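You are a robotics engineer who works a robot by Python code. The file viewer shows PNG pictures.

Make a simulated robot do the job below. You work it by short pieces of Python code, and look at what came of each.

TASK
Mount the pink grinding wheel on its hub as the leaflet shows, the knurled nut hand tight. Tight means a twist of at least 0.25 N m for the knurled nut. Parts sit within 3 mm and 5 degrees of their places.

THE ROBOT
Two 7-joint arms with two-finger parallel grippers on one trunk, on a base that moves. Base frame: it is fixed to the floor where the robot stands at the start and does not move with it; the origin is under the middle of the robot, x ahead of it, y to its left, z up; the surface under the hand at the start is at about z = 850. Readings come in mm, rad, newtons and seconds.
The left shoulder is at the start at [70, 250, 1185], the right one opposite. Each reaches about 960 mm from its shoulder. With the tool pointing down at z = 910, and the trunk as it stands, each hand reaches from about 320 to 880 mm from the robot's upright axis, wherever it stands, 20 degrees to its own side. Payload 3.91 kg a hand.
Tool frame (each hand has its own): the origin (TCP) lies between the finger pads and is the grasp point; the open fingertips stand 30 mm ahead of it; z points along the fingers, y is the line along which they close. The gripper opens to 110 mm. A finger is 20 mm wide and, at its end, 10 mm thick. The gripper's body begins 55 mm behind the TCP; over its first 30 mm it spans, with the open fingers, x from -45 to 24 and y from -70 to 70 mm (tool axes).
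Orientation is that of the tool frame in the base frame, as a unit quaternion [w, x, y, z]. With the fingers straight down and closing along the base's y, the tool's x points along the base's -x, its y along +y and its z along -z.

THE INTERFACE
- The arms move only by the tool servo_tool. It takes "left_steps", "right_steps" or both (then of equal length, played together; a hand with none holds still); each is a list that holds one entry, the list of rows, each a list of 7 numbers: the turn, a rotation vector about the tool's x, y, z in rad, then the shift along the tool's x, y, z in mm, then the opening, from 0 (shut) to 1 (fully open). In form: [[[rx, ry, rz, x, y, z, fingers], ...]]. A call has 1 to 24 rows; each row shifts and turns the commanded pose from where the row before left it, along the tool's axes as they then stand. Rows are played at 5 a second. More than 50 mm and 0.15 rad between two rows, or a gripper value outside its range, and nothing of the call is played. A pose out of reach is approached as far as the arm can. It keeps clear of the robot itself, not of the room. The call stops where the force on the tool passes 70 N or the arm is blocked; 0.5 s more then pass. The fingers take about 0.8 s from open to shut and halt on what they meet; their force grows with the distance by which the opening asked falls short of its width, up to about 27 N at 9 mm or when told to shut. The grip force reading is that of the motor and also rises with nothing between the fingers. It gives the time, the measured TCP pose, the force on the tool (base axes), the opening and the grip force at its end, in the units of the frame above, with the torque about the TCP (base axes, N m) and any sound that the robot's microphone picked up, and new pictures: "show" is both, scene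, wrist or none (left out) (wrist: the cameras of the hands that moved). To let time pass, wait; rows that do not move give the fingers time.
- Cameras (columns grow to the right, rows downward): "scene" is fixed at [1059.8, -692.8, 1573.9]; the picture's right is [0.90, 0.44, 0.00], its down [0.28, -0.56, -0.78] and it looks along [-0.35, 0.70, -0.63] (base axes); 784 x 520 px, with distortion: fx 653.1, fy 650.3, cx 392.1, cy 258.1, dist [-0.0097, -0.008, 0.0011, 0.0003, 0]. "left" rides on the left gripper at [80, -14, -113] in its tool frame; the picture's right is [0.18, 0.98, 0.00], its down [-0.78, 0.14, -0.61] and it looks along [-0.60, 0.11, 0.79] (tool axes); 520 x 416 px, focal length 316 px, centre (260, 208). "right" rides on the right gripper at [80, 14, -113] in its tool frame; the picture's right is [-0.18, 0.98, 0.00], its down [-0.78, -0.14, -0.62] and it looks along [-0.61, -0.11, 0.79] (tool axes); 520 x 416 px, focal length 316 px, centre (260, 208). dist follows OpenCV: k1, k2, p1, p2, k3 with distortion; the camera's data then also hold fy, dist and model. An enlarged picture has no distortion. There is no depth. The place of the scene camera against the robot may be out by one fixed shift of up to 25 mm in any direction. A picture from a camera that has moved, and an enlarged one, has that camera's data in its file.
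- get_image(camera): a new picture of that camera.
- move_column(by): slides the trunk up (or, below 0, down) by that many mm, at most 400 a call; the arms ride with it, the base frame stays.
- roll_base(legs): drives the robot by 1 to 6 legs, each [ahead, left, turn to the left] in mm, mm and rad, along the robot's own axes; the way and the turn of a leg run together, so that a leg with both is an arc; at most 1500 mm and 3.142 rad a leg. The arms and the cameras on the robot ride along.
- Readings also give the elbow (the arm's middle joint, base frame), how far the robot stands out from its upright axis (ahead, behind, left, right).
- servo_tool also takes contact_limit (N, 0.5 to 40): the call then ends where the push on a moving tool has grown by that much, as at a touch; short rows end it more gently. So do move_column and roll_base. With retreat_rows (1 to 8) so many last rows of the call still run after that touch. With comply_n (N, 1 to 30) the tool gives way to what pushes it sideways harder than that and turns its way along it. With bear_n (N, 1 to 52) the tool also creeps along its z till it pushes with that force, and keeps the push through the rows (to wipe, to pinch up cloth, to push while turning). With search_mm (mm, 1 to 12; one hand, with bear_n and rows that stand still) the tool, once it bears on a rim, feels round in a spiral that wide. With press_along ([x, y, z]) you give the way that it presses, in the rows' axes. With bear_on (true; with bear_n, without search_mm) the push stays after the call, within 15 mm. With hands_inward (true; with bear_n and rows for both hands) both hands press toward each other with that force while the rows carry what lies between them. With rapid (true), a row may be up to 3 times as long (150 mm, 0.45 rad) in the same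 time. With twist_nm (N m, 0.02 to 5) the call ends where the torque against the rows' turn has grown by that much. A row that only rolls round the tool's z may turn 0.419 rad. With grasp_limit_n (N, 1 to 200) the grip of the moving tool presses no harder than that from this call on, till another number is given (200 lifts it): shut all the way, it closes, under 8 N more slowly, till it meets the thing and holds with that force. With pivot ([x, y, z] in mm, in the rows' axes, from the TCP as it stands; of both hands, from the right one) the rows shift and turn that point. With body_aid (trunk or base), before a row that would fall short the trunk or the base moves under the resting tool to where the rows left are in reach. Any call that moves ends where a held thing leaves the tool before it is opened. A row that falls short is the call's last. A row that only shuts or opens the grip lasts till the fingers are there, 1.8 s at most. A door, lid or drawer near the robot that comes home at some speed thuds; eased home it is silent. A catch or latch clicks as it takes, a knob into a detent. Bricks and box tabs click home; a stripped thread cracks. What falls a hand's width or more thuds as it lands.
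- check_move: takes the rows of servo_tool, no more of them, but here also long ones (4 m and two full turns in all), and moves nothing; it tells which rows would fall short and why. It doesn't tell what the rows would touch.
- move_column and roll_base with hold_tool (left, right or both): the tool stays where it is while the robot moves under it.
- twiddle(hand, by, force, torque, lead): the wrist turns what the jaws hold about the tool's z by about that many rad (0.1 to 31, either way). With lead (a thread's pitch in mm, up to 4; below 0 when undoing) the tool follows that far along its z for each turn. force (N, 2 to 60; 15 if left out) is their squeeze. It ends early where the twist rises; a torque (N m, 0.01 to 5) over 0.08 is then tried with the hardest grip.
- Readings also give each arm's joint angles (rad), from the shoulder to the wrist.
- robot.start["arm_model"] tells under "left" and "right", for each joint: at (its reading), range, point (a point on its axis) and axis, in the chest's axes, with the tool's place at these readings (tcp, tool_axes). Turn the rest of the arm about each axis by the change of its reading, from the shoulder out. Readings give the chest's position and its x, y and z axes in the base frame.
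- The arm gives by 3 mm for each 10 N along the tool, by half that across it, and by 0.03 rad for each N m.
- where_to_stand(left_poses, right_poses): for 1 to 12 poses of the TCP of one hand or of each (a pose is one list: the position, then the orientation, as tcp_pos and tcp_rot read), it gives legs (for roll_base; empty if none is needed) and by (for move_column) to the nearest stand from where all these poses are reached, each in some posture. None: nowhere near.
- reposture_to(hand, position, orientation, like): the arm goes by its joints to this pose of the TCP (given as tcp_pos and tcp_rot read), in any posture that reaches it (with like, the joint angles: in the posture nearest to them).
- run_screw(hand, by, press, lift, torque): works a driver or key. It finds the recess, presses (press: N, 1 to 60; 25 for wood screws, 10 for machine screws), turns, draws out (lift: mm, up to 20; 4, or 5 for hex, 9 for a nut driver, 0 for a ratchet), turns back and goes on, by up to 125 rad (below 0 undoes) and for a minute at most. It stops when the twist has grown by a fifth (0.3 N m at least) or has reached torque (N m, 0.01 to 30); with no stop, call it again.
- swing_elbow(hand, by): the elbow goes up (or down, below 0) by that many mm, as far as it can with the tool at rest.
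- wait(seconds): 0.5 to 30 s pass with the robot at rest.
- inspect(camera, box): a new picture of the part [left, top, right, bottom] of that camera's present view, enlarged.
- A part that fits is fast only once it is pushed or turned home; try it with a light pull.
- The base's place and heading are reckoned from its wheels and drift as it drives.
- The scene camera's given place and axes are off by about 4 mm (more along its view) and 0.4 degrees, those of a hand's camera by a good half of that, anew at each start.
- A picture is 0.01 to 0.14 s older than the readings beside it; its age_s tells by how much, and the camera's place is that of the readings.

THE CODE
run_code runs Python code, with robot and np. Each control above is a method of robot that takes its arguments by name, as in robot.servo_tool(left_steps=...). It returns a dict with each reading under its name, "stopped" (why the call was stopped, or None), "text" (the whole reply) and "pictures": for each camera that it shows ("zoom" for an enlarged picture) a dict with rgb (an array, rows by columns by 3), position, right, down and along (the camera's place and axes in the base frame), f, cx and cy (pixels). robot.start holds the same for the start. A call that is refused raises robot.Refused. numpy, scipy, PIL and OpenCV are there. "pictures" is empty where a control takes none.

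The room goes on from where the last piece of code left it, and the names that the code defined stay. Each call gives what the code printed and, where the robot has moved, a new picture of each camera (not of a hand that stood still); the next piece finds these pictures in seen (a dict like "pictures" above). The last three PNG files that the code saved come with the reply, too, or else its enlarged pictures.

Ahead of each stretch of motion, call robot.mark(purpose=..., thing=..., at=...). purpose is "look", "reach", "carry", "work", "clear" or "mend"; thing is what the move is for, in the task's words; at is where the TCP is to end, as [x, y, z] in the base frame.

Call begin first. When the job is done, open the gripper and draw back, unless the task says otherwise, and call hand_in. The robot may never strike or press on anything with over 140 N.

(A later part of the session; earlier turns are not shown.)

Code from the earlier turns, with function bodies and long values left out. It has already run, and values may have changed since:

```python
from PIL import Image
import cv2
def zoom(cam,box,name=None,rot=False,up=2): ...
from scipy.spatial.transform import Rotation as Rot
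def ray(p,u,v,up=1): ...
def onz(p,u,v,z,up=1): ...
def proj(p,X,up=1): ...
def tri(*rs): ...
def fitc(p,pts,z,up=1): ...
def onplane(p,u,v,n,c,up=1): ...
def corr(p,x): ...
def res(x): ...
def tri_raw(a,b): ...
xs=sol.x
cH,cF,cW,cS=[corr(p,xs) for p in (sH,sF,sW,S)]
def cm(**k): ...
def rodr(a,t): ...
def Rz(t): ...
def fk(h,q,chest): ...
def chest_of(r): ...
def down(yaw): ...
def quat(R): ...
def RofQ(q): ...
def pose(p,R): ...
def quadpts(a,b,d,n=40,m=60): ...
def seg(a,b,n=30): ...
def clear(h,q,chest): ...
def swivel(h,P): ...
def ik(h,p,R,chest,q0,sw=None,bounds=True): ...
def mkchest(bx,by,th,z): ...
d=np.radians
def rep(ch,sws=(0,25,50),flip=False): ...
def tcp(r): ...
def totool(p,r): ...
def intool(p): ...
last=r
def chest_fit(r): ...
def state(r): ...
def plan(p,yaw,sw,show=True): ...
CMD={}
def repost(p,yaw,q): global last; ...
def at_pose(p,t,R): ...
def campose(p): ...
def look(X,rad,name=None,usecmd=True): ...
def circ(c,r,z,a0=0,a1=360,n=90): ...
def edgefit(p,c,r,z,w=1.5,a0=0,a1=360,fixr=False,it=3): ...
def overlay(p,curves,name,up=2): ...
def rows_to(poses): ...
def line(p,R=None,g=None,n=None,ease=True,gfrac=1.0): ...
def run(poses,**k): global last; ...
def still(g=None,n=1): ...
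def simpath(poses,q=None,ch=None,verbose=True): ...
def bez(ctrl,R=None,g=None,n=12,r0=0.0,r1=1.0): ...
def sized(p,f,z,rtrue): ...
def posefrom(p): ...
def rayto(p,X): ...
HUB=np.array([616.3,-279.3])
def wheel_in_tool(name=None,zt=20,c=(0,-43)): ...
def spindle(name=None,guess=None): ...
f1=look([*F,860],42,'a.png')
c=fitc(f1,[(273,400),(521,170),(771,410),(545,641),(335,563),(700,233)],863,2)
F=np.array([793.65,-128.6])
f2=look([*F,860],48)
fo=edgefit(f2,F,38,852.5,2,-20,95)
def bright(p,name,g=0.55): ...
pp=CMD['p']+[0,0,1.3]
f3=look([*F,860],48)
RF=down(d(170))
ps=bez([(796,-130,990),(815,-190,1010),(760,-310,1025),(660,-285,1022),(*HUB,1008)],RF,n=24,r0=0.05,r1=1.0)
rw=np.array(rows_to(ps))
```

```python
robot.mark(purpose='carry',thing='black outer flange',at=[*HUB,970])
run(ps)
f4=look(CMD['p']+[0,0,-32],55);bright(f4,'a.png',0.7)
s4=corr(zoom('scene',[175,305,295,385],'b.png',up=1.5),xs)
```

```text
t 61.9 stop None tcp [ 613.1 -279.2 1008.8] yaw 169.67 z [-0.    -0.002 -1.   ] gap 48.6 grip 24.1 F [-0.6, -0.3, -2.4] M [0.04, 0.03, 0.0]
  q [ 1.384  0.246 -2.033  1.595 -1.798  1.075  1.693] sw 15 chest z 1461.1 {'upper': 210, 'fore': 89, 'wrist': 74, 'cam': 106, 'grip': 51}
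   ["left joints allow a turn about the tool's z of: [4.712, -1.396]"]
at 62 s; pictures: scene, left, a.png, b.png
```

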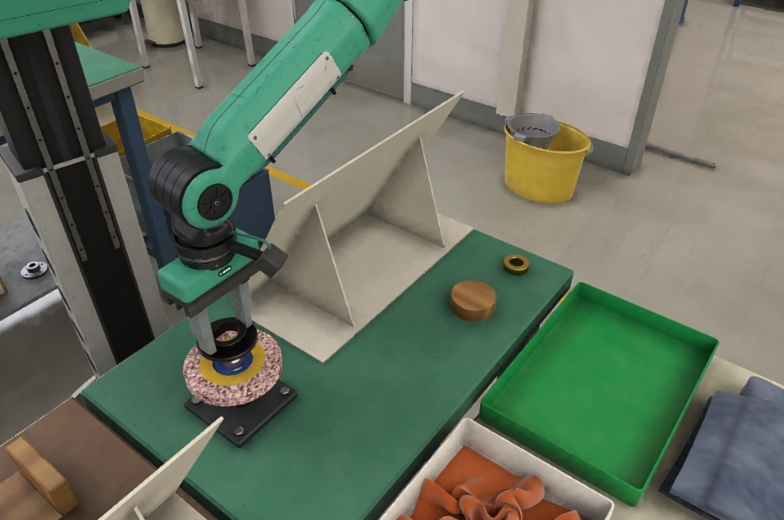

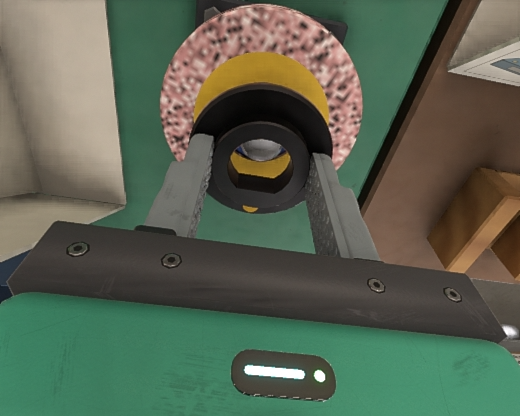

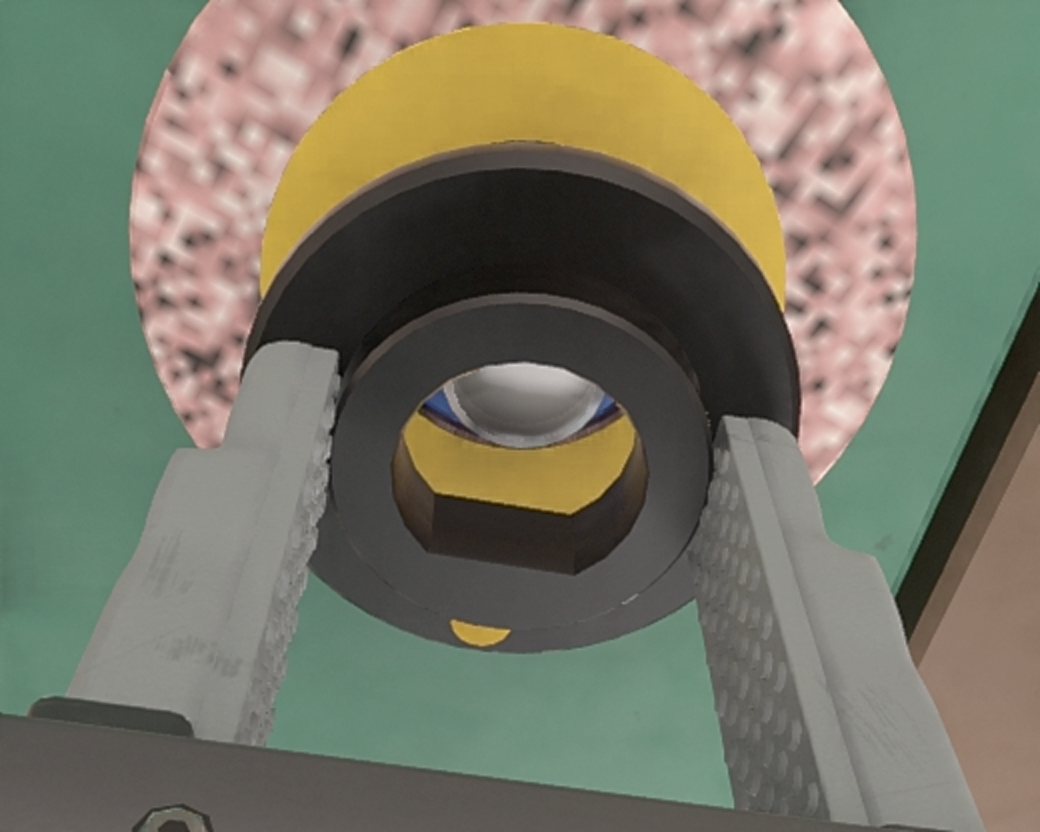

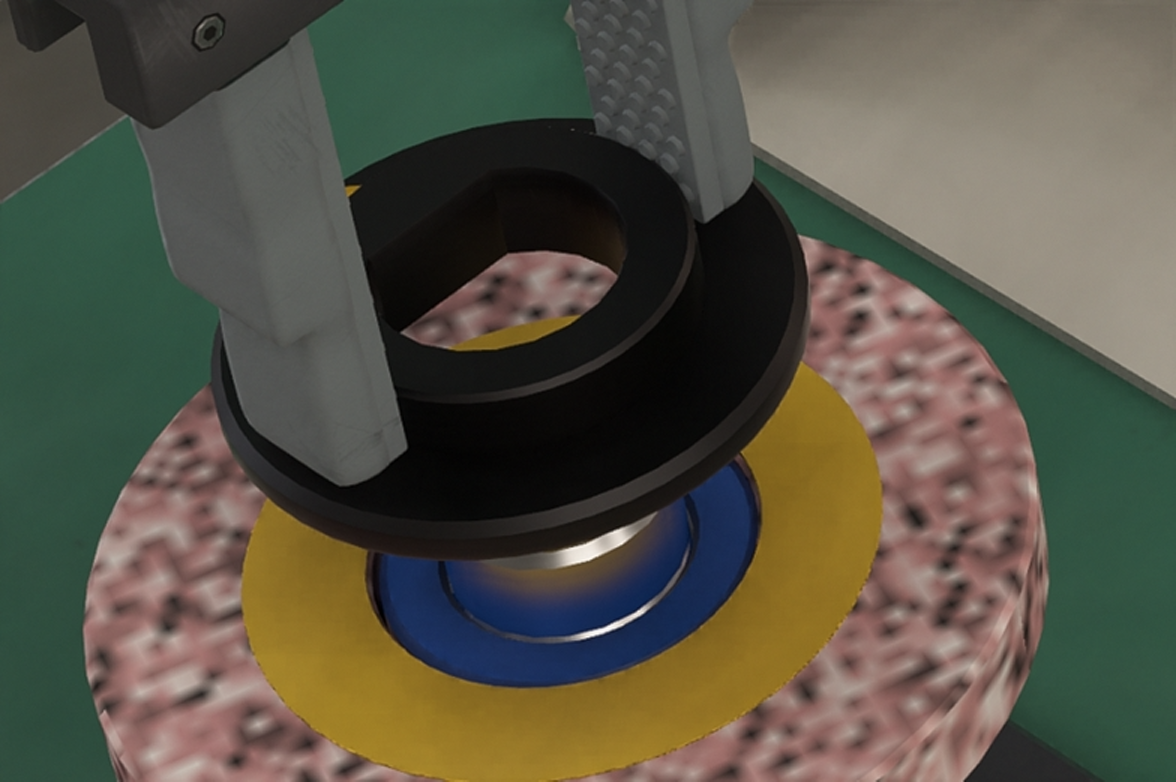

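```python
f4=look(CMD['p']+[0,0,-32],55,usecmd=False)
t,R=posefrom(f4);print(t,np.degrees(np.arctan2(-R[0,1],R[1,1])),R[:,2])
q3=intool(f3)
c=fitc(q3,[(318,420),(534,220),(753,415),(545,605),(385,552),(690,268),(385,266)],23.5,2);FB=sized(q3,(c[0],c[1]/2),23.5,24.98);print(c,FB)
fo=edgefit(q3,(0,0),38,33.5,1.5,130,230);print(fo)
c=fitc(q3,[(218,315),(857,340),(535,631),(305,541),(535,57)],33.5,2);print(c,sized(q3,(c[0],c[1]/2),33.5,37.97))
q4=intool(f4)
print('hole',fitc(q4,[(392,470),(521,361),(649,472),(429,552),(576,575)],FB[2]-1,2))
a,b=onz(f4,436,493,t[2]-37,2),onz(f4,574,514,t[2]-37,2);tt=(b-a);print('flat dir',np.degrees(np.arctan2(tt[1],tt[0]))-90)
a,b=onz(q3,438,448,37,2),onz(q3,595,472,37,2);tt=R@(b-a);print('flat dir',np.degrees(np.arctan2(tt[1],tt[0]))-90)
fy=edgefit(f4,HUB,42,932.3,3,-100,80);print('blotter',fy,sized(f4,fy,932.3,42))
fw=edgefit(f4,fy[0],62.5,931.3,1.5);print('wheel',fw)
print('top',fitc(f4,[(453,392),(470,419),(522,436),(575,419),(594,392)],959.2,2))
print('flange',t+R@FB)
print('leaflet base edge',[onz(seen['left'],*uv,851) for uv in((107,0),(124,204))])
```

```text
[ 614.192 -278.766 1008.465] 169.703939034298 [ 0.    -0.001 -1.   ]
(array([-0.176, -0.093]), np.float64(49.45431740277132), array([-0.39, -0.18, -0.45,  0.3 ,  0.01,  0.37,  0.32])) [-0.996  0.059 24.896]
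(array([ 0.509, -0.193]), np.float64(37.88), 0.068)
(array([0.081, 0.033]), np.float64(74.72863811511631), array([ 0.02, -0.06,  0.1 , -0.1 ,  0.04])) [-1.214  0.274 35.875]
hole (array([-1.017,  0.15 ]), np.float64(33.24875423748768), array([-0.05,  0.09, -0.12, -0.02,  0.1 ]))
flat dir -190.20080231568332
flat dir -190.2266488248648
blotter (array([ 614.319, -279.183]), np.float64(42.23), 0.081) [ 614.761 -279.178  933.33 ]
wheel (array([ 614.421, -279.178]), np.float64(62.75), 0.12)
top (array([ 616.304, -279.167]), np.float64(21.761489134774997), array([-0.11,  0.21, -0.19,  0.09, -0.01]))
flange [ 613.211 -278.661  983.569]
leaflet base edge [array([ 674.591, -169.23 ,  851.   ]), array([ 491.189, -132.945,  851.   ])]
at 62 s; pictures: 111_zoom.png
```

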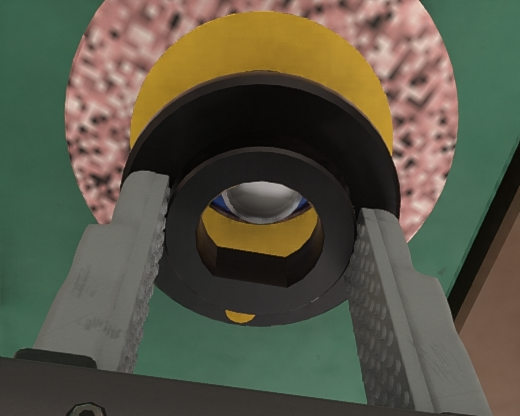

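```python
CMD['p']=t.copy()
tg=t[:2]+[1.0,-0.5]
run(bez([(*tg,1000),(*tg,986)],n=6),contact_limit=5)
f5=look([*HUB,958],30);bright(f5,'a.png',0.6)
s5=corr(zoom('scene',[200,330,266,374]),xs);bright(s5,'b.png',0.6)
```

```text
t 63.4 stop None tcp [ 615.7 -279.6  985.6] yaw 169.56 z [ 0.002 -0.    -1.   ] gap 48.6 grip 23.5 F [0.2, -0.1, -2.9] M [0.01, 0.01, 0.02]
  q [ 1.347  0.236 -2.044  1.553 -1.817  1.052  1.679] sw 14 chest z 1461.1 {'upper': 195, 'fore': 70, 'wrist': 74, 'cam': 107, 'grip': 52}
   ["left joints allow a turn about the tool's z of: [4.712, -1.396]"]
at 63 s; pictures: scene, left, a.png, b.png
```

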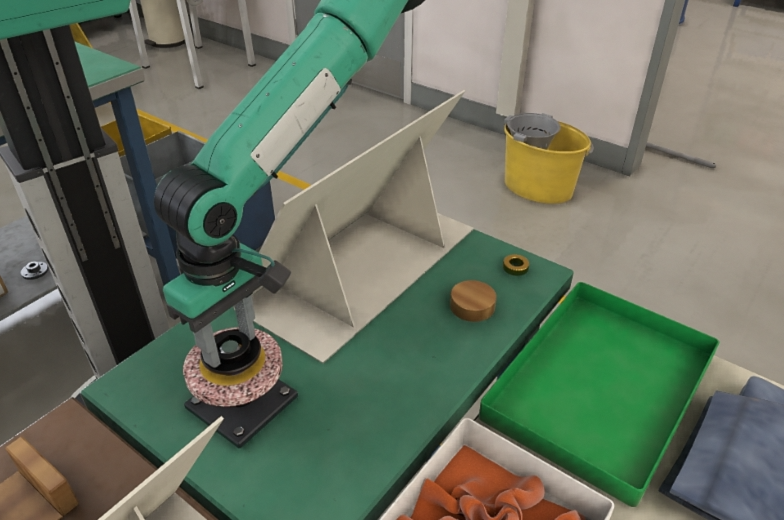

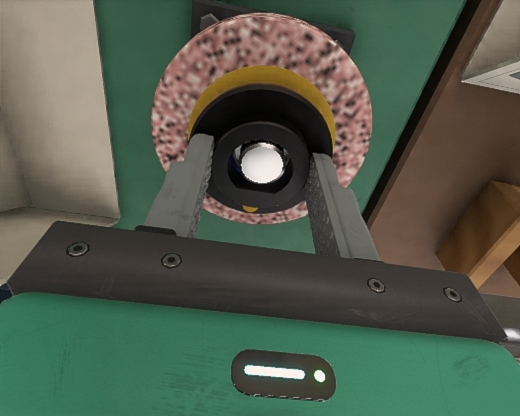

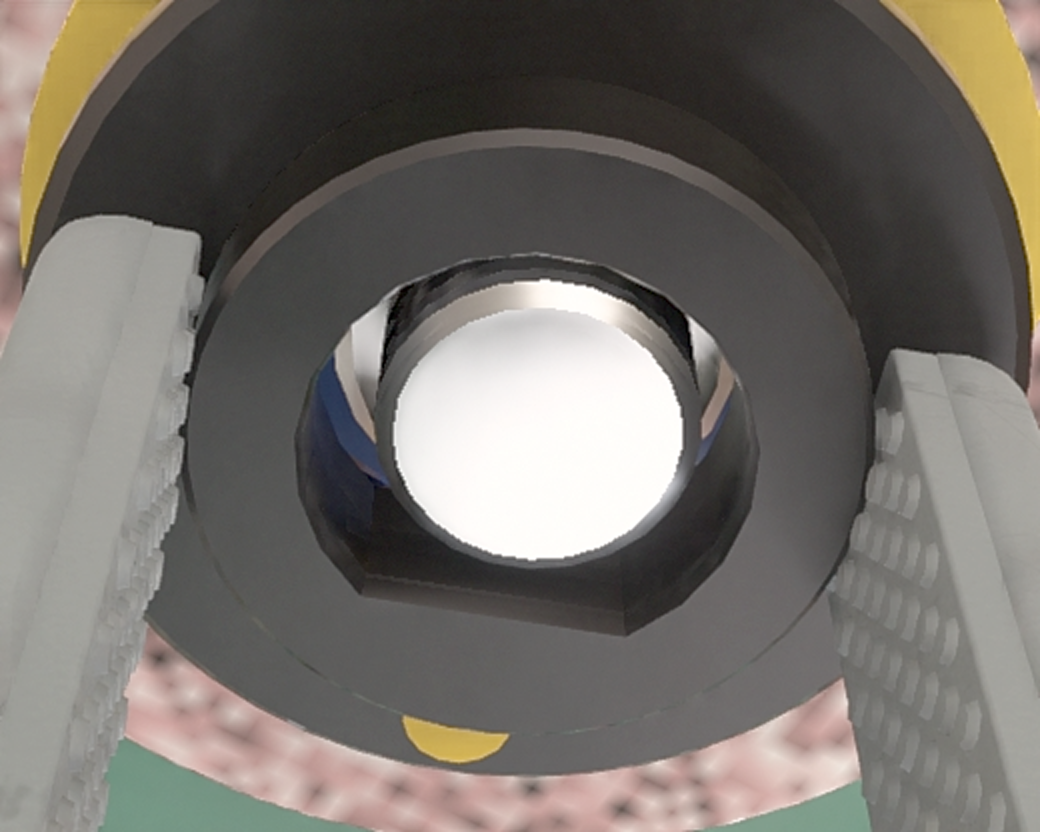

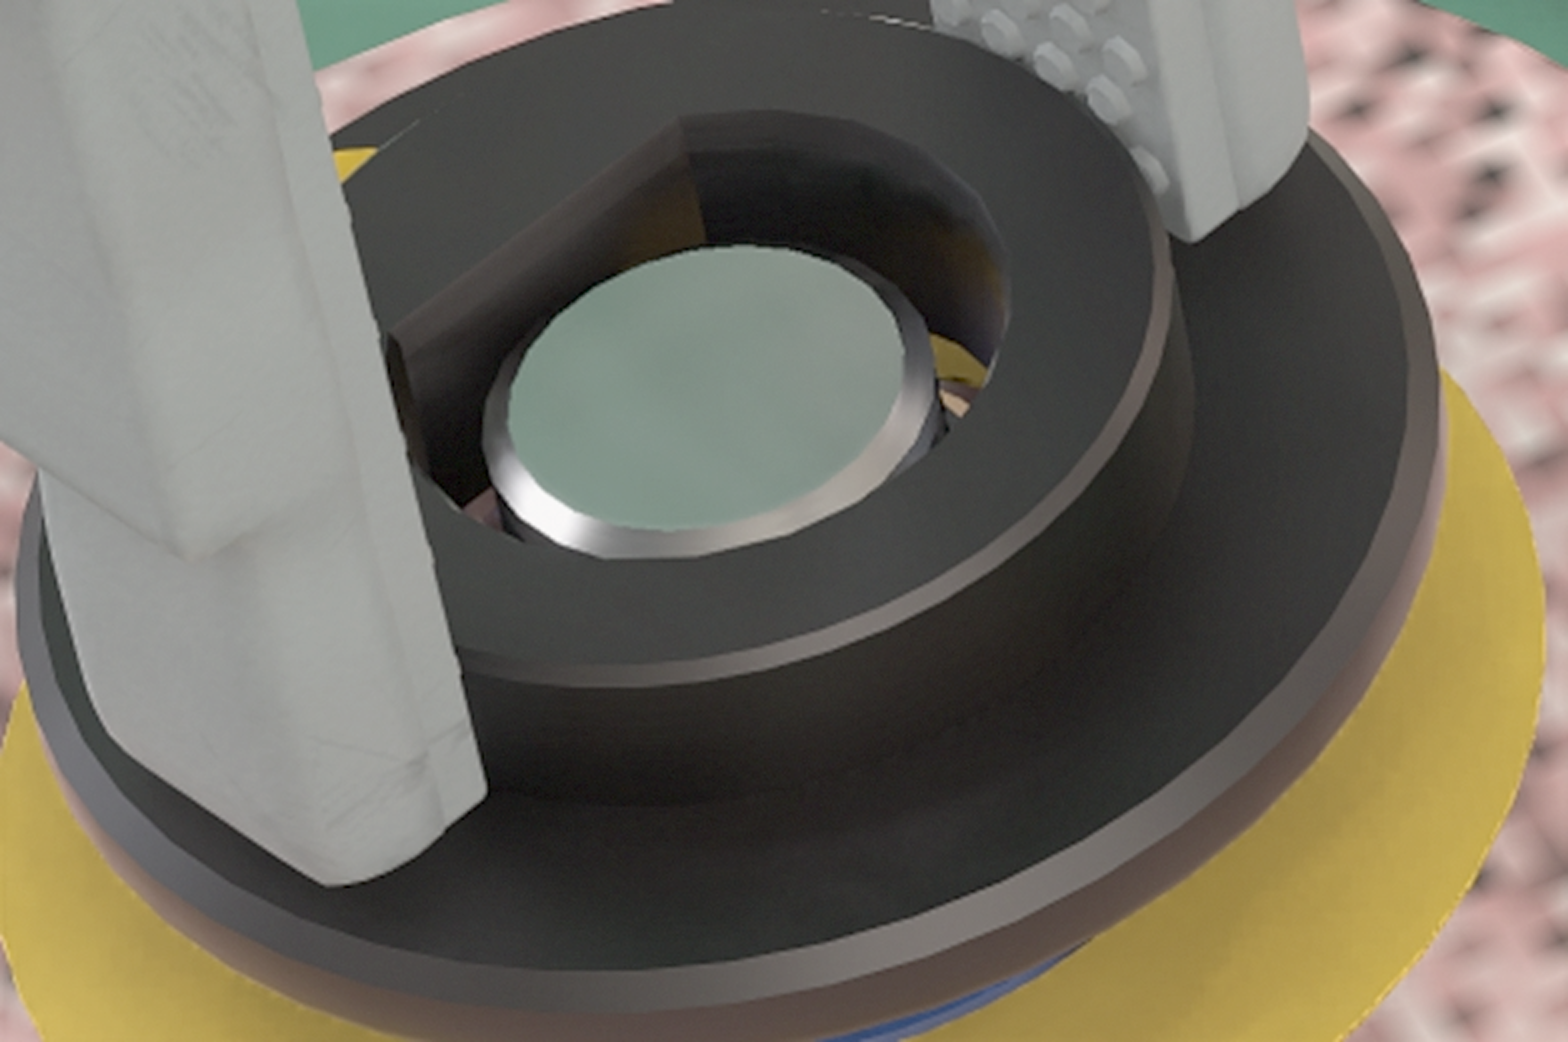

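```python
t,R=posefrom(f5);zt=t[2]-23.7
h_a=fitc(f5,[(295,442),(530,252),(760,453),(361,596),(627,637),(312,538),(730,560)],zt,2)
s_a=fitc(f5,[(393,432),(538,308),(683,432),(538,560)],959.2,2)
h_b=fitc(s5,[(388,335),(680,118),(1010,300),(610,558),(860,121),(885,480),(465,515)],zt-0.6,2)
s_b=fitc(s5,[(508,412),(745,245),(905,360),(668,530)],958.6,2)
print(h_a,s_a,h_b,s_b,sep='\n')
Hc=tri(rayto(f5,[*h_a[0],zt]),rayto(s5,[*h_b[0],zt-0.6]));Sc=tri(rayto(f5,[*s_a[0],959.2]),rayto(s5,[*s_b[0],958.6]))
print(Hc,Sc,Sc[0]-Hc[0]);print(s_a[0]-h_a[0],s_b[0]-h_b[0])
```

```text
(array([ 614.825, -278.858]), np.float64(33.47692913475875), array([-0.07,  0.03, -0.11, -0.08, -0.08,  0.14,  0.17]))
(array([ 615.489, -279.618]), np.float64(20.983331975586083), array([ 0.02, -0.02,  0.02, -0.02]))
(array([ 614.779, -278.405]), np.float64(33.24647029209251), array([-0.05, -0.17,  0.04,  0.1 ,  0.2 , -0.21,  0.08]))
(array([ 615.721, -279.452]), np.float64(21.07558706496601), array([-0.01,  0.01, -0.01,  0.01]))
(array([ 615.051, -278.831,  962.185]), [array([-0.1, -0. ,  0.1]), array([ 0.1,  0. , -0.1])]) (array([ 615.58 , -279.575,  958.843]), [array([-0.2, -0. ,  0.1]), array([ 0.2,  0. , -0.1])]) [ 0.529 -0.744 -3.342]
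[ 0.664 -0.76 ] [ 0.942 -1.047]
at 63 s; pictures: none, as the robot has not moved
```

```python
tg=CMD['p'][:2]+[0.55,-0.7]
run(bez([(*tg,985),(*tg,982),(*tg,976),(*tg,966.5)],n=11),contact_limit=9)
f6=look([*HUB,948],42);bright(f6,'a.png',0.6)
s6=corr(zoom('scene',[185,330,285,396]),xs);bright(s6,'b.png',0.6)
```

```text
t 66.2 stop stopped in row 11 (left hand): the force on the tool changed by as much as was asked; the commanded pose now lies on the row's line, as far along as the tool got tcp [ 615.4 -279.5  972.7] yaw 169.56 z [ 0. -0. -1.] gap 48.6 grip 23.5 F [-1.2, 1.4, 0.0] M [-0.04, 0.07, 0.01]
  q [ 1.323  0.225 -2.047  1.52  -1.826  1.04   1.665] sw 14 chest z 1461.1 {'upper': 185, 'fore': 60, 'wrist': 74, 'cam': 109, 'grip': 51}
   ["left joints allow a turn about the tool's z of: [4.712, -1.396]", "stopped in row 11 (left hand): the force on the tool changed by as much as was asked; the commanded pose now lies on the row's line, as far along as the tool got"]
at 66 s; pictures: scene, left, a.png, b.png
```

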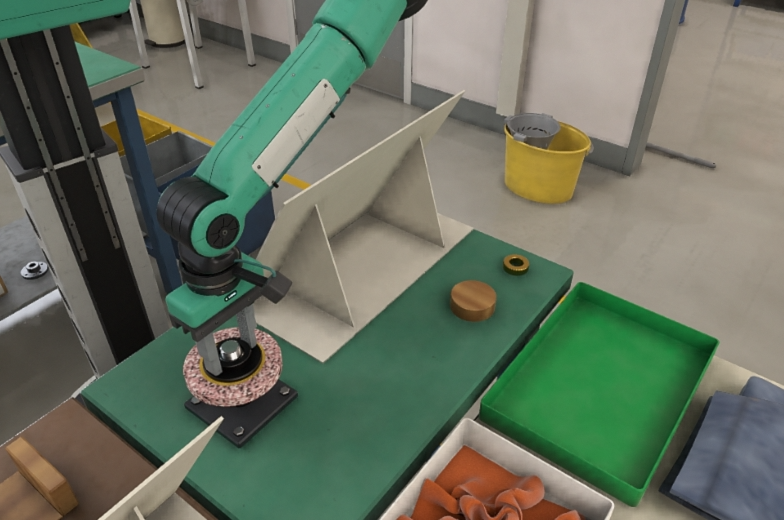

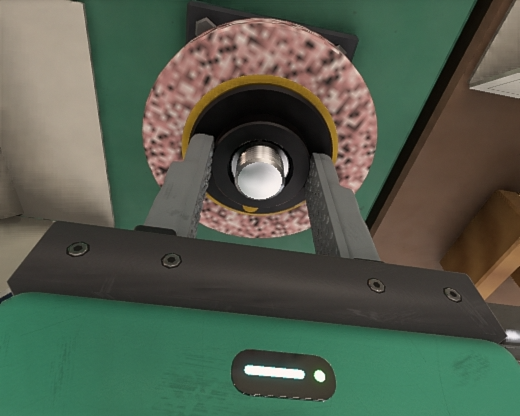

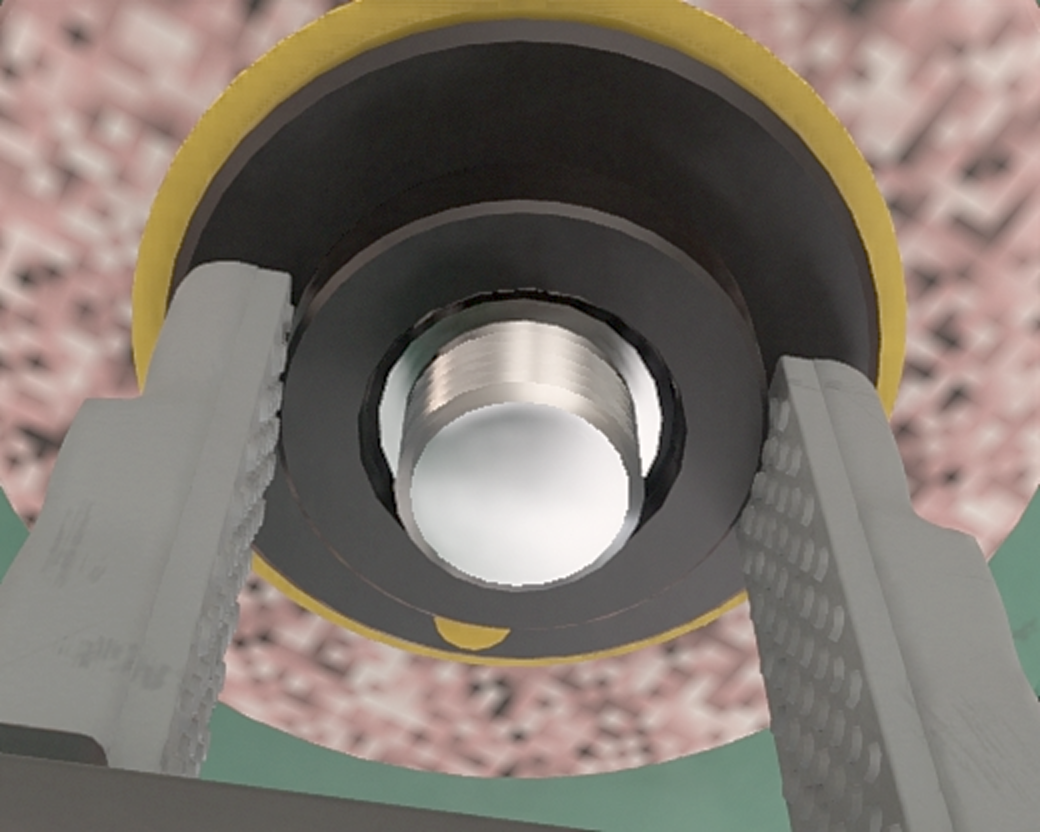

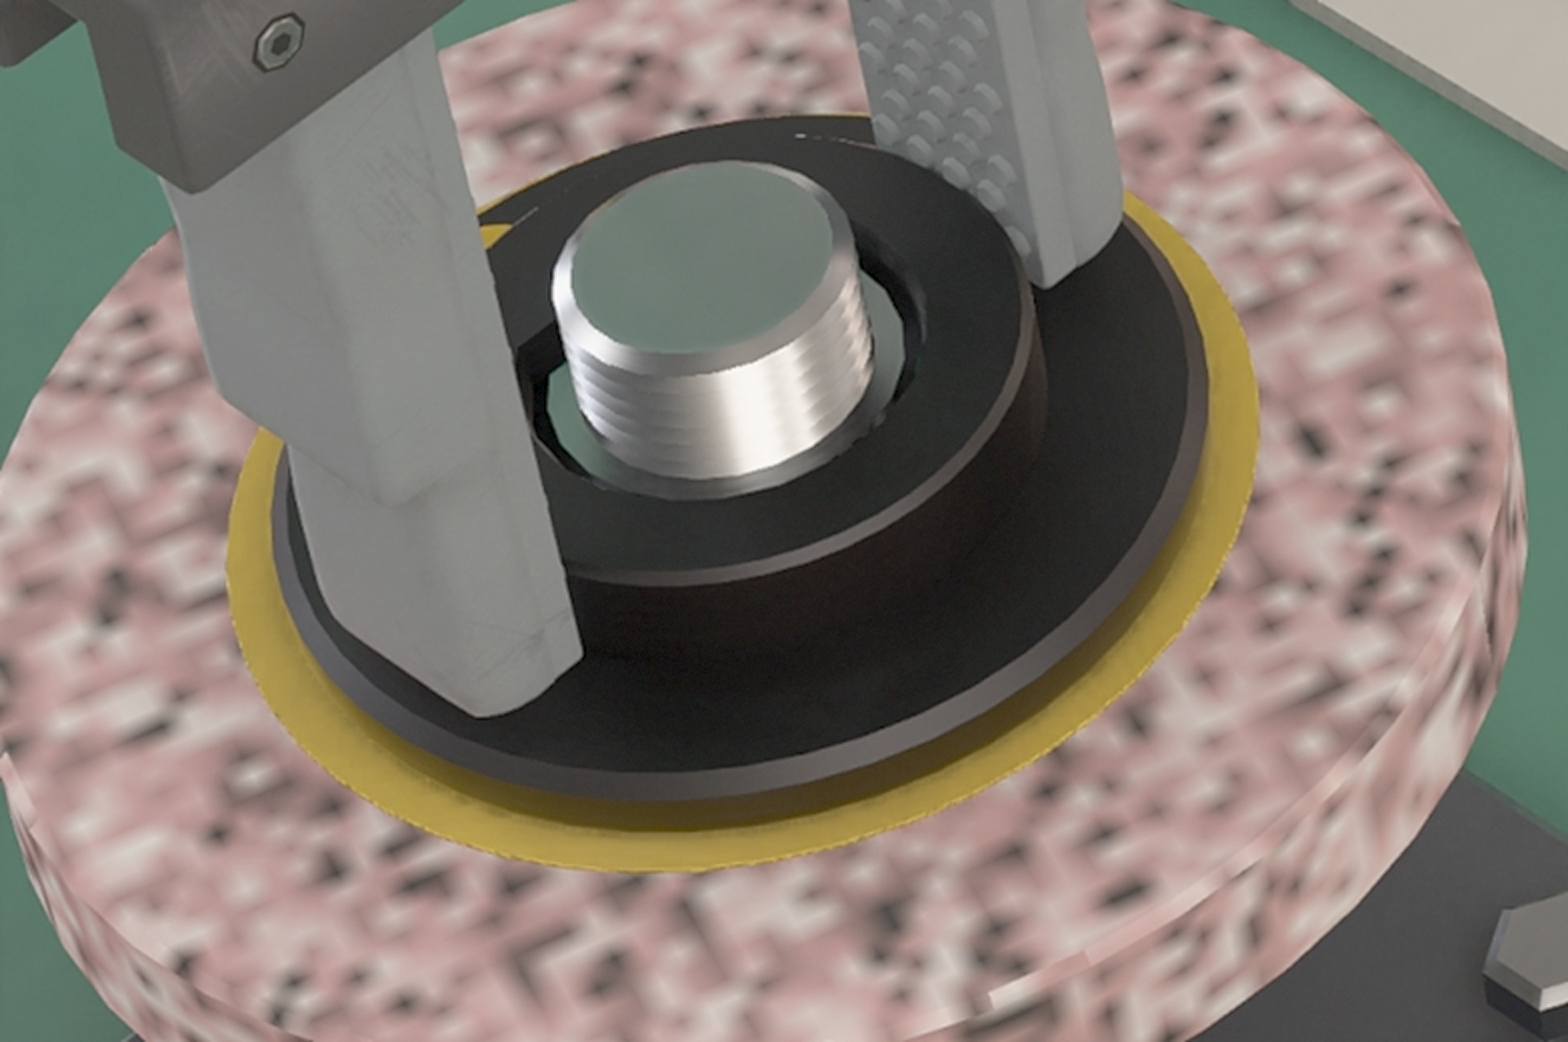

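```python
N=np.array([859.5,170.5])
g_old=CMD['g'];CMD['g']=66/110
ps=bez([(615,-280,1050),(680,-300,1030),(860,-310,1010),(860,40,1000),(*N,930)],down(d(170)),g=66/110,n=24)
CMD['g']=g_old
print(np.array([p for p,_,_ in ps]).round()[::2]);print(np.linalg.norm(np.array(rows_to(ps))[:,3:6],axis=1).max())
q=simpath(ps);simpath([(np.array([*N,z]),down(d(170)),0) for z in (915,900,882)],q)
print(robot.check_move(left_steps=[rows_to(ps)])['text'])
```

```text
[[ 615. -280.  975.]
 [ 617. -280.  988.]
 [ 624. -282. 1005.]
 [ 644. -283. 1019.]
 [ 681. -278. 1024.]
 [ 731. -254. 1021.]
 [ 783. -200. 1012.]
 [ 824. -115.  999.]
 [ 848.  -14.  982.]
 [ 858.   77.  963.]
 [ 859.  139.  944.]
 [ 860.  167.  932.]]
52.58893864398216
sim [ 1.225  0.989 -2.012  1.235 -1.514  0.82   0.516] sw 31 {'upper': 186, 'fore': 62, 'wrist': 74, 'cam': 109, 'grip': 51} 0.0
sim [ 1.126  0.91  -1.996  1.101 -1.463  0.755  0.454] sw 34 {'upper': 188, 'fore': 46, 'wrist': 111, 'cam': 219, 'grip': 102} 0.0
every row is in reach
at 66 s; pictures: scene
```

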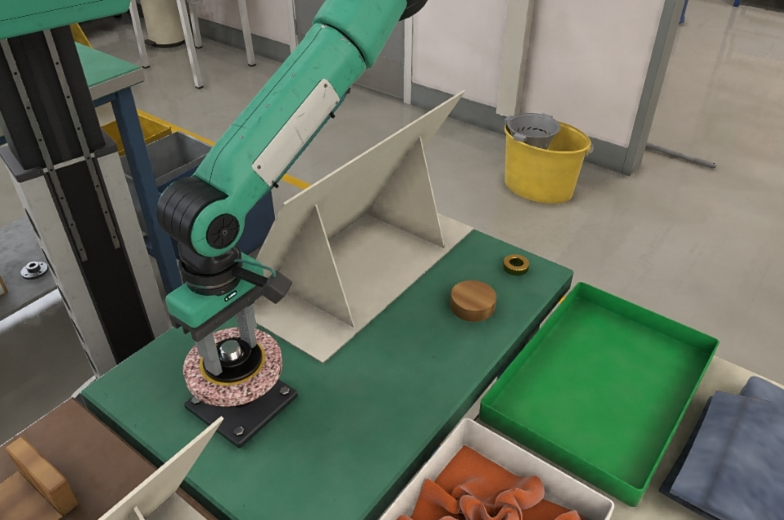

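```python
def arc(ctrl,R=None,g=None,n=24,r0=0.,r1=1.,ramp=0.4):
    p0,R0,g0=CMD['p'],CMD['R'],CMD['g'];R=R0 if R is None else R;g=g0 if g is None else g
    pts=[]
    for s in np.linspace(0,1,400):
        P=np.array([p0,*ctrl],float)
        while len(P)>1:P=P[:-1]*(1-s)+P[1:]*s
        pts.append(P[0])
    pts=np.array(pts);L_=np.r_[0,np.cumsum(np.linalg.norm(np.diff(pts,axis=0),axis=1))]
    tm=(np.arange(n)+.5)/n;v=np.minimum(1,np.minimum(tm,1-tm)/ramp);s=np.cumsum(v)/v.sum()*L_[-1]
    w=Rot.from_matrix(R0.T@R).as_rotvec();out=[]
    for i in range(n):
        u=np.clip(((i+1)/n-r0)/(r1-r0),0,1);u=0.5*u+0.5*u*u*(3-2*u)
        out.append((np.array([np.interp(s[i],L_,pts[:,k]) for k in range(3)]),R0@Rot.from_rotvec(w*u).as_matrix(),g))
    return out
robot.mark(purpose='clear',thing='black outer flange',at=[float(x) for x in CMD['p']])
run(still(66/110))
ps=arc([(615,-280,1050),(680,-300,1030),(860,-310,1010),(860,40,1000),(*N,930)],down(d(170)))
print(np.linalg.norm(np.array(rows_to(ps))[:,3:6],axis=1).max())
robot.mark(purpose='reach',thing='knurled nut',at=[*N,882])
run(ps)
n1=look([*N,858],30,usecmd=False);bright(n1,'a.png',0.8);print(posefrom(n1)[0])
s=corr(zoom('scene',[170,320,300,406],'b.png',up=1.5),xs)
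```

```text
t 66.6 stop None tcp [ 615.2 -279.4  972.7] yaw 169.67 z [ 0.002  0.002 -1.   ] gap 65.5 grip 0.0 F [0.6, 0.1, -0.4] M [0.0, 0.0, 0.0]
  q [ 1.323  0.225 -2.047  1.52  -1.824  1.042  1.665] sw 14 chest z 1461.1 {'upper': 186, 'fore': 60, 'wrist': 74, 'cam': 109, 'grip': 51}
   ["left joints allow a turn about the tool's z of: [4.712, -1.396]"]
43.19564467979485
t 72.6 stop None tcp [855.7 171.6 929.1] yaw 170.13 z [ 0.001 -0.006 -1.   ] gap 65.5 grip 0.0 F [-0.2, 0.6, -0.3] M [-0.01, -0.03, 0.01]
  q [ 1.222  0.997 -2.011  1.248 -1.522  0.808  0.524] sw 31 chest z 1460.2 {'upper': 227, 'fore': 69, 'wrist': 105, 'cam': 217, 'grip': 110}
   ["left joints allow a turn about the tool's z of: [3.491, -2.443]"]
[856.78  171.751 928.438]
at 73 s; pictures: scene, left, a.png, b.png
```

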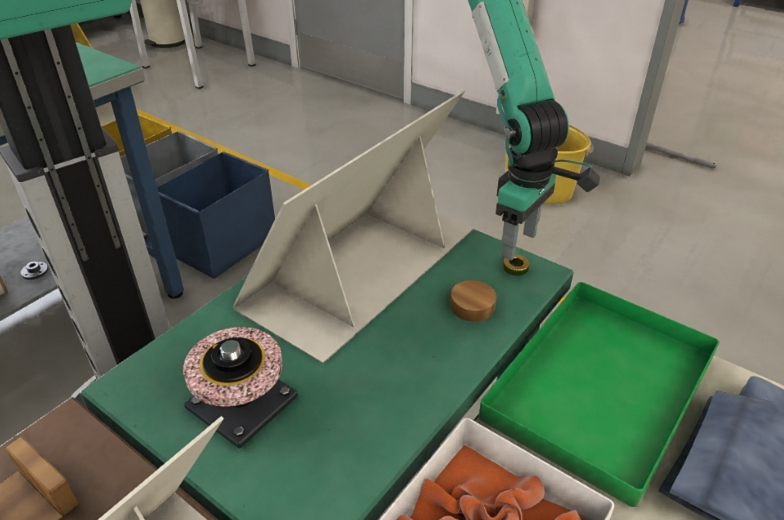

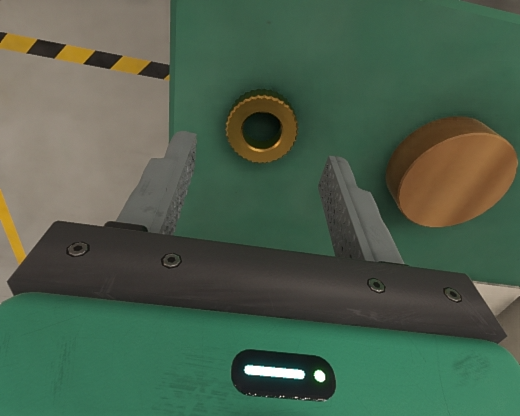

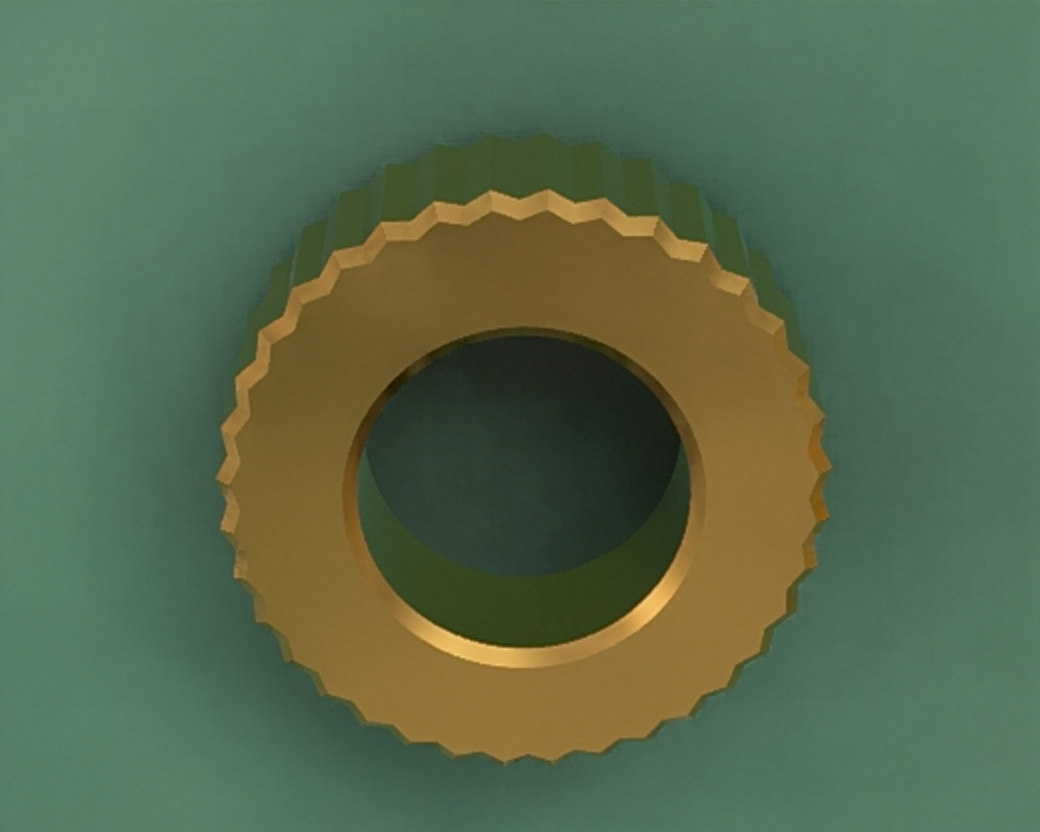

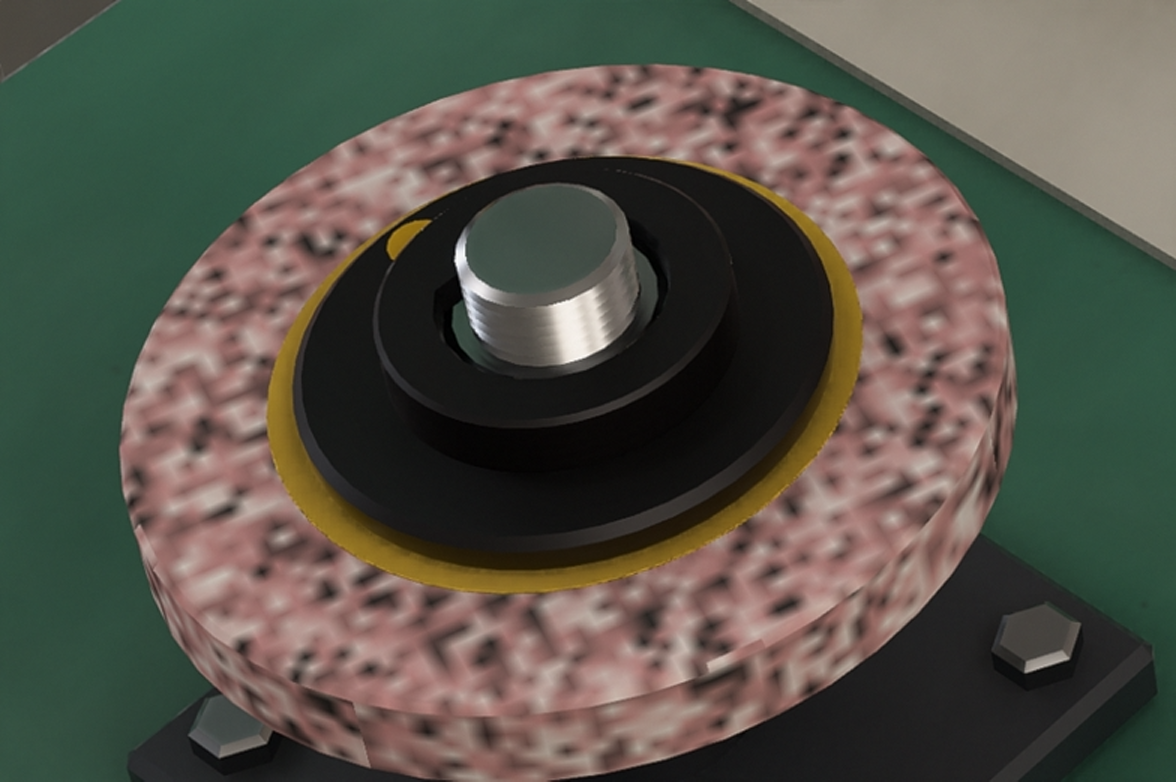

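```python
c=fitc(n1,[(216,480),(491,190),(549,189),(832,467),(829,519),(553,764),(505,765),(220,528),(709,244),(289,660)],860,2);Xn=sized(n1,(c[0],c[1]/2),860,22);print(c,Xn)
c2=fitc(n1,[(342,490),(525,326),(707,490),(525,668)],861,2);print(c2)
print(tri(rayto(n1,[*c2[0],861]),ray(cW,870,197,1.5)))
CMD['p']=posefrom(n1)[0]
N=c2[0]
print(N)
```

```text
(array([856.009, 170.474]), np.float64(44.39953428144439), array([ 0.08, -0.04, -0.05,  0.01,  0.05,  0.  ,  0.01,  0.13,  0.01, -0.19])) [856.747 170.499 861.634]
(array([855.892, 170.495]), np.float64(26.316451851174616), array([ 0., -0.,  0., -0.]))
(array([859.068, 170.322, 863.689]), [array([-1.6,  0.2,  0.7]), array([ 1.6, -0.2, -0.7])])
[855.892 170.495]
at 73 s; pictures: none, as the robot has not moved
```

```python
N=np.array([856.7,170.5])
run(line((*N,882.6),down(d(170)),n=7),contact_limit=6)
def nut_in_tool(name=None,zt=20.3,c=(0,0)):
    t,R=tcp(last);p=look(t+R@np.array([0,0,24]),32,usecmd=False);q=intool(p)
    f=edgefit(q,c,12.05,zt+1,2.5,-70,70);f=edgefit(q,f[0],12.05,zt+1,0.6)
    print('nut bore in tool',f,sized(q,f,zt+1,12.0),'pose',posefrom(p)[0])
    if name: overlay(q,[circ(f[0],f[1],zt+1,n=40)],name)
    return p,f
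n2,f=nut_in_tool('a.png')
```

```text
t 74.9 stop None tcp [856.6 170.  881.5] yaw 170.24 z [ 0.001 -0.006 -1.   ] gap 65.5 grip 0.0 F [0.3, -0.5, -0.1] M [0.02, 0.0, -0.01]
  q [ 1.124  0.92  -1.99   1.124 -1.48   0.75   0.471] sw 33 chest z 1460.2 {'upper': 189, 'fore': 43, 'wrist': 110, 'cam': 216, 'grip': 99}
   ["left joints allow a turn about the tool's z of: [3.491, -2.618]"]
nut bore in tool (array([ 0.363, -0.81 ]), np.float64(12.19), 0.099) [ 1.604 -1.029 19.207] pose [857.964 170.241 881.663]
at 75 s; pictures: scene, left, a.png
```

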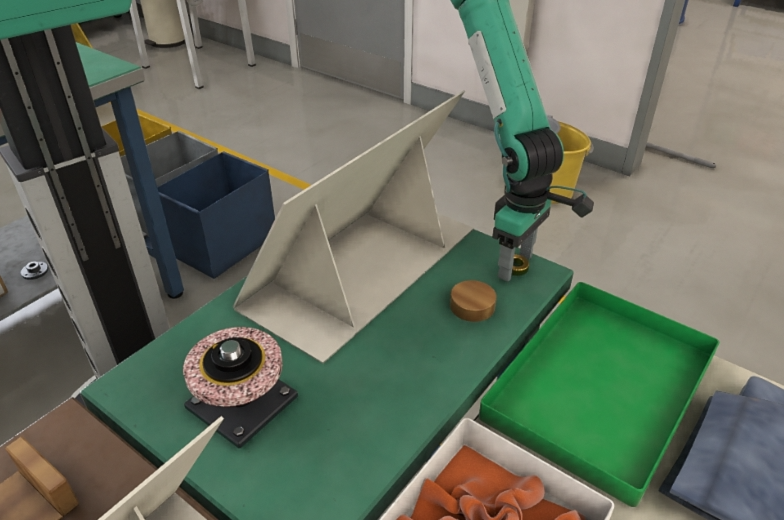

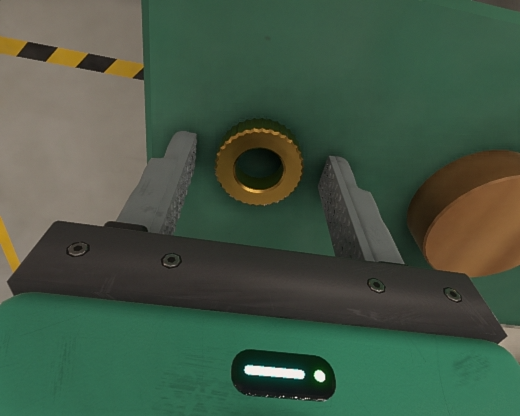

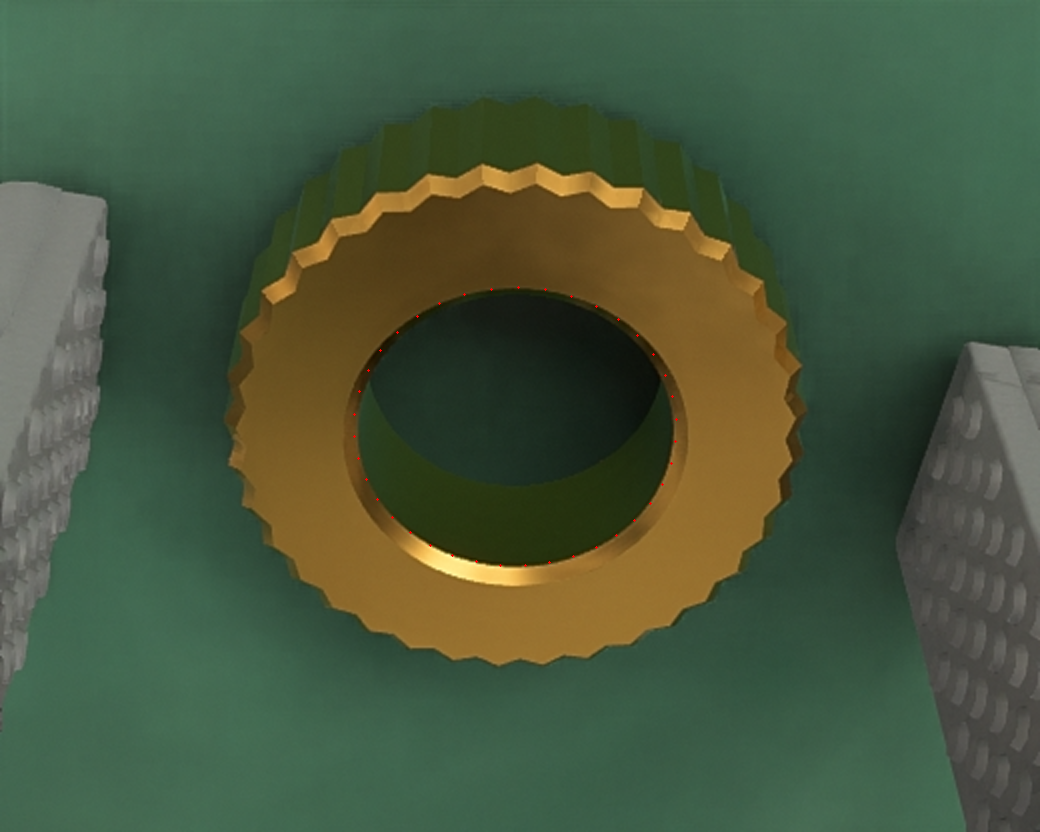

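```python
q2=intool(n2)
c=fitc(q2,[(224,418),(482,164),(538,163),(808,410),(803,456),(544,666),(498,667),(227,465),(689,212),(262,292)],21.3,2);Xn=sized(q2,(c[0],c[1]/2),21.3,22);print(c,Xn)
c2=fitc(q2,[(343,432),(516,288),(689,432),(516,586)],Xn[2]-1,2);print(c2)
print([onz(q2,482,98,z,2) for z in (30,31,32,33)],onz(q2,482,164,Xn[2],2))
pp=CMD['p']+CMD['R']@np.array([Xn[0],Xn[1],0]);print(pp-CMD['p'])
if np.linalg.norm(Xn[:2])<2.5:
    r=run([(pp,CMD['R'],60/110),(pp,CMD['R'],0.0)],grasp_limit_n=24)
    n3,f=nut_in_tool('a.png')
```

```text
(array([ 0.025, -0.726]), np.float64(44.08492973142148), array([-0.05,  0.  ,  0.01,  0.06, -0.04, -0.04, -0.01,  0.17,  0.01, -0.11])) [ 0.179 -0.753 21.041]
(array([ 0.119, -0.69 ]), np.float64(26.026467414275874), array([-0.,  0., -0.,  0.]))
[array([22.365, -7.199, 30.   ]), array([21.962, -7.145, 31.   ]), array([21.559, -7.092, 32.   ]), array([21.156, -7.038, 33.   ])] [21.308 -6.889 21.041]
[0.307 0.71  0.   ]
t 76.2 stop None tcp [858.4 169.4 882.6] yaw 170.13 z [ 0.003 -0.006 -1.   ] gap 42.9 grip 23.6 F [-0.8, -0.9, 0.9] M [-0.02, -0.03, 0.0]
  q [ 1.124  0.92  -1.988  1.121 -1.482  0.75   0.469] sw 33 chest z 1460.2 {'upper': 189, 'fore': 45, 'wrist': 112, 'cam': 217, 'grip': 100}
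   ["left joints allow a turn about the tool's z of: [3.491, -2.618]"]
nut bore in tool (array([-0.415, -0.066]), np.float64(12.2), 0.085) [ 0.903 -0.308 19.098] pose [858.496 169.615 882.476]
at 76 s; pictures: scene, left, a.png
```

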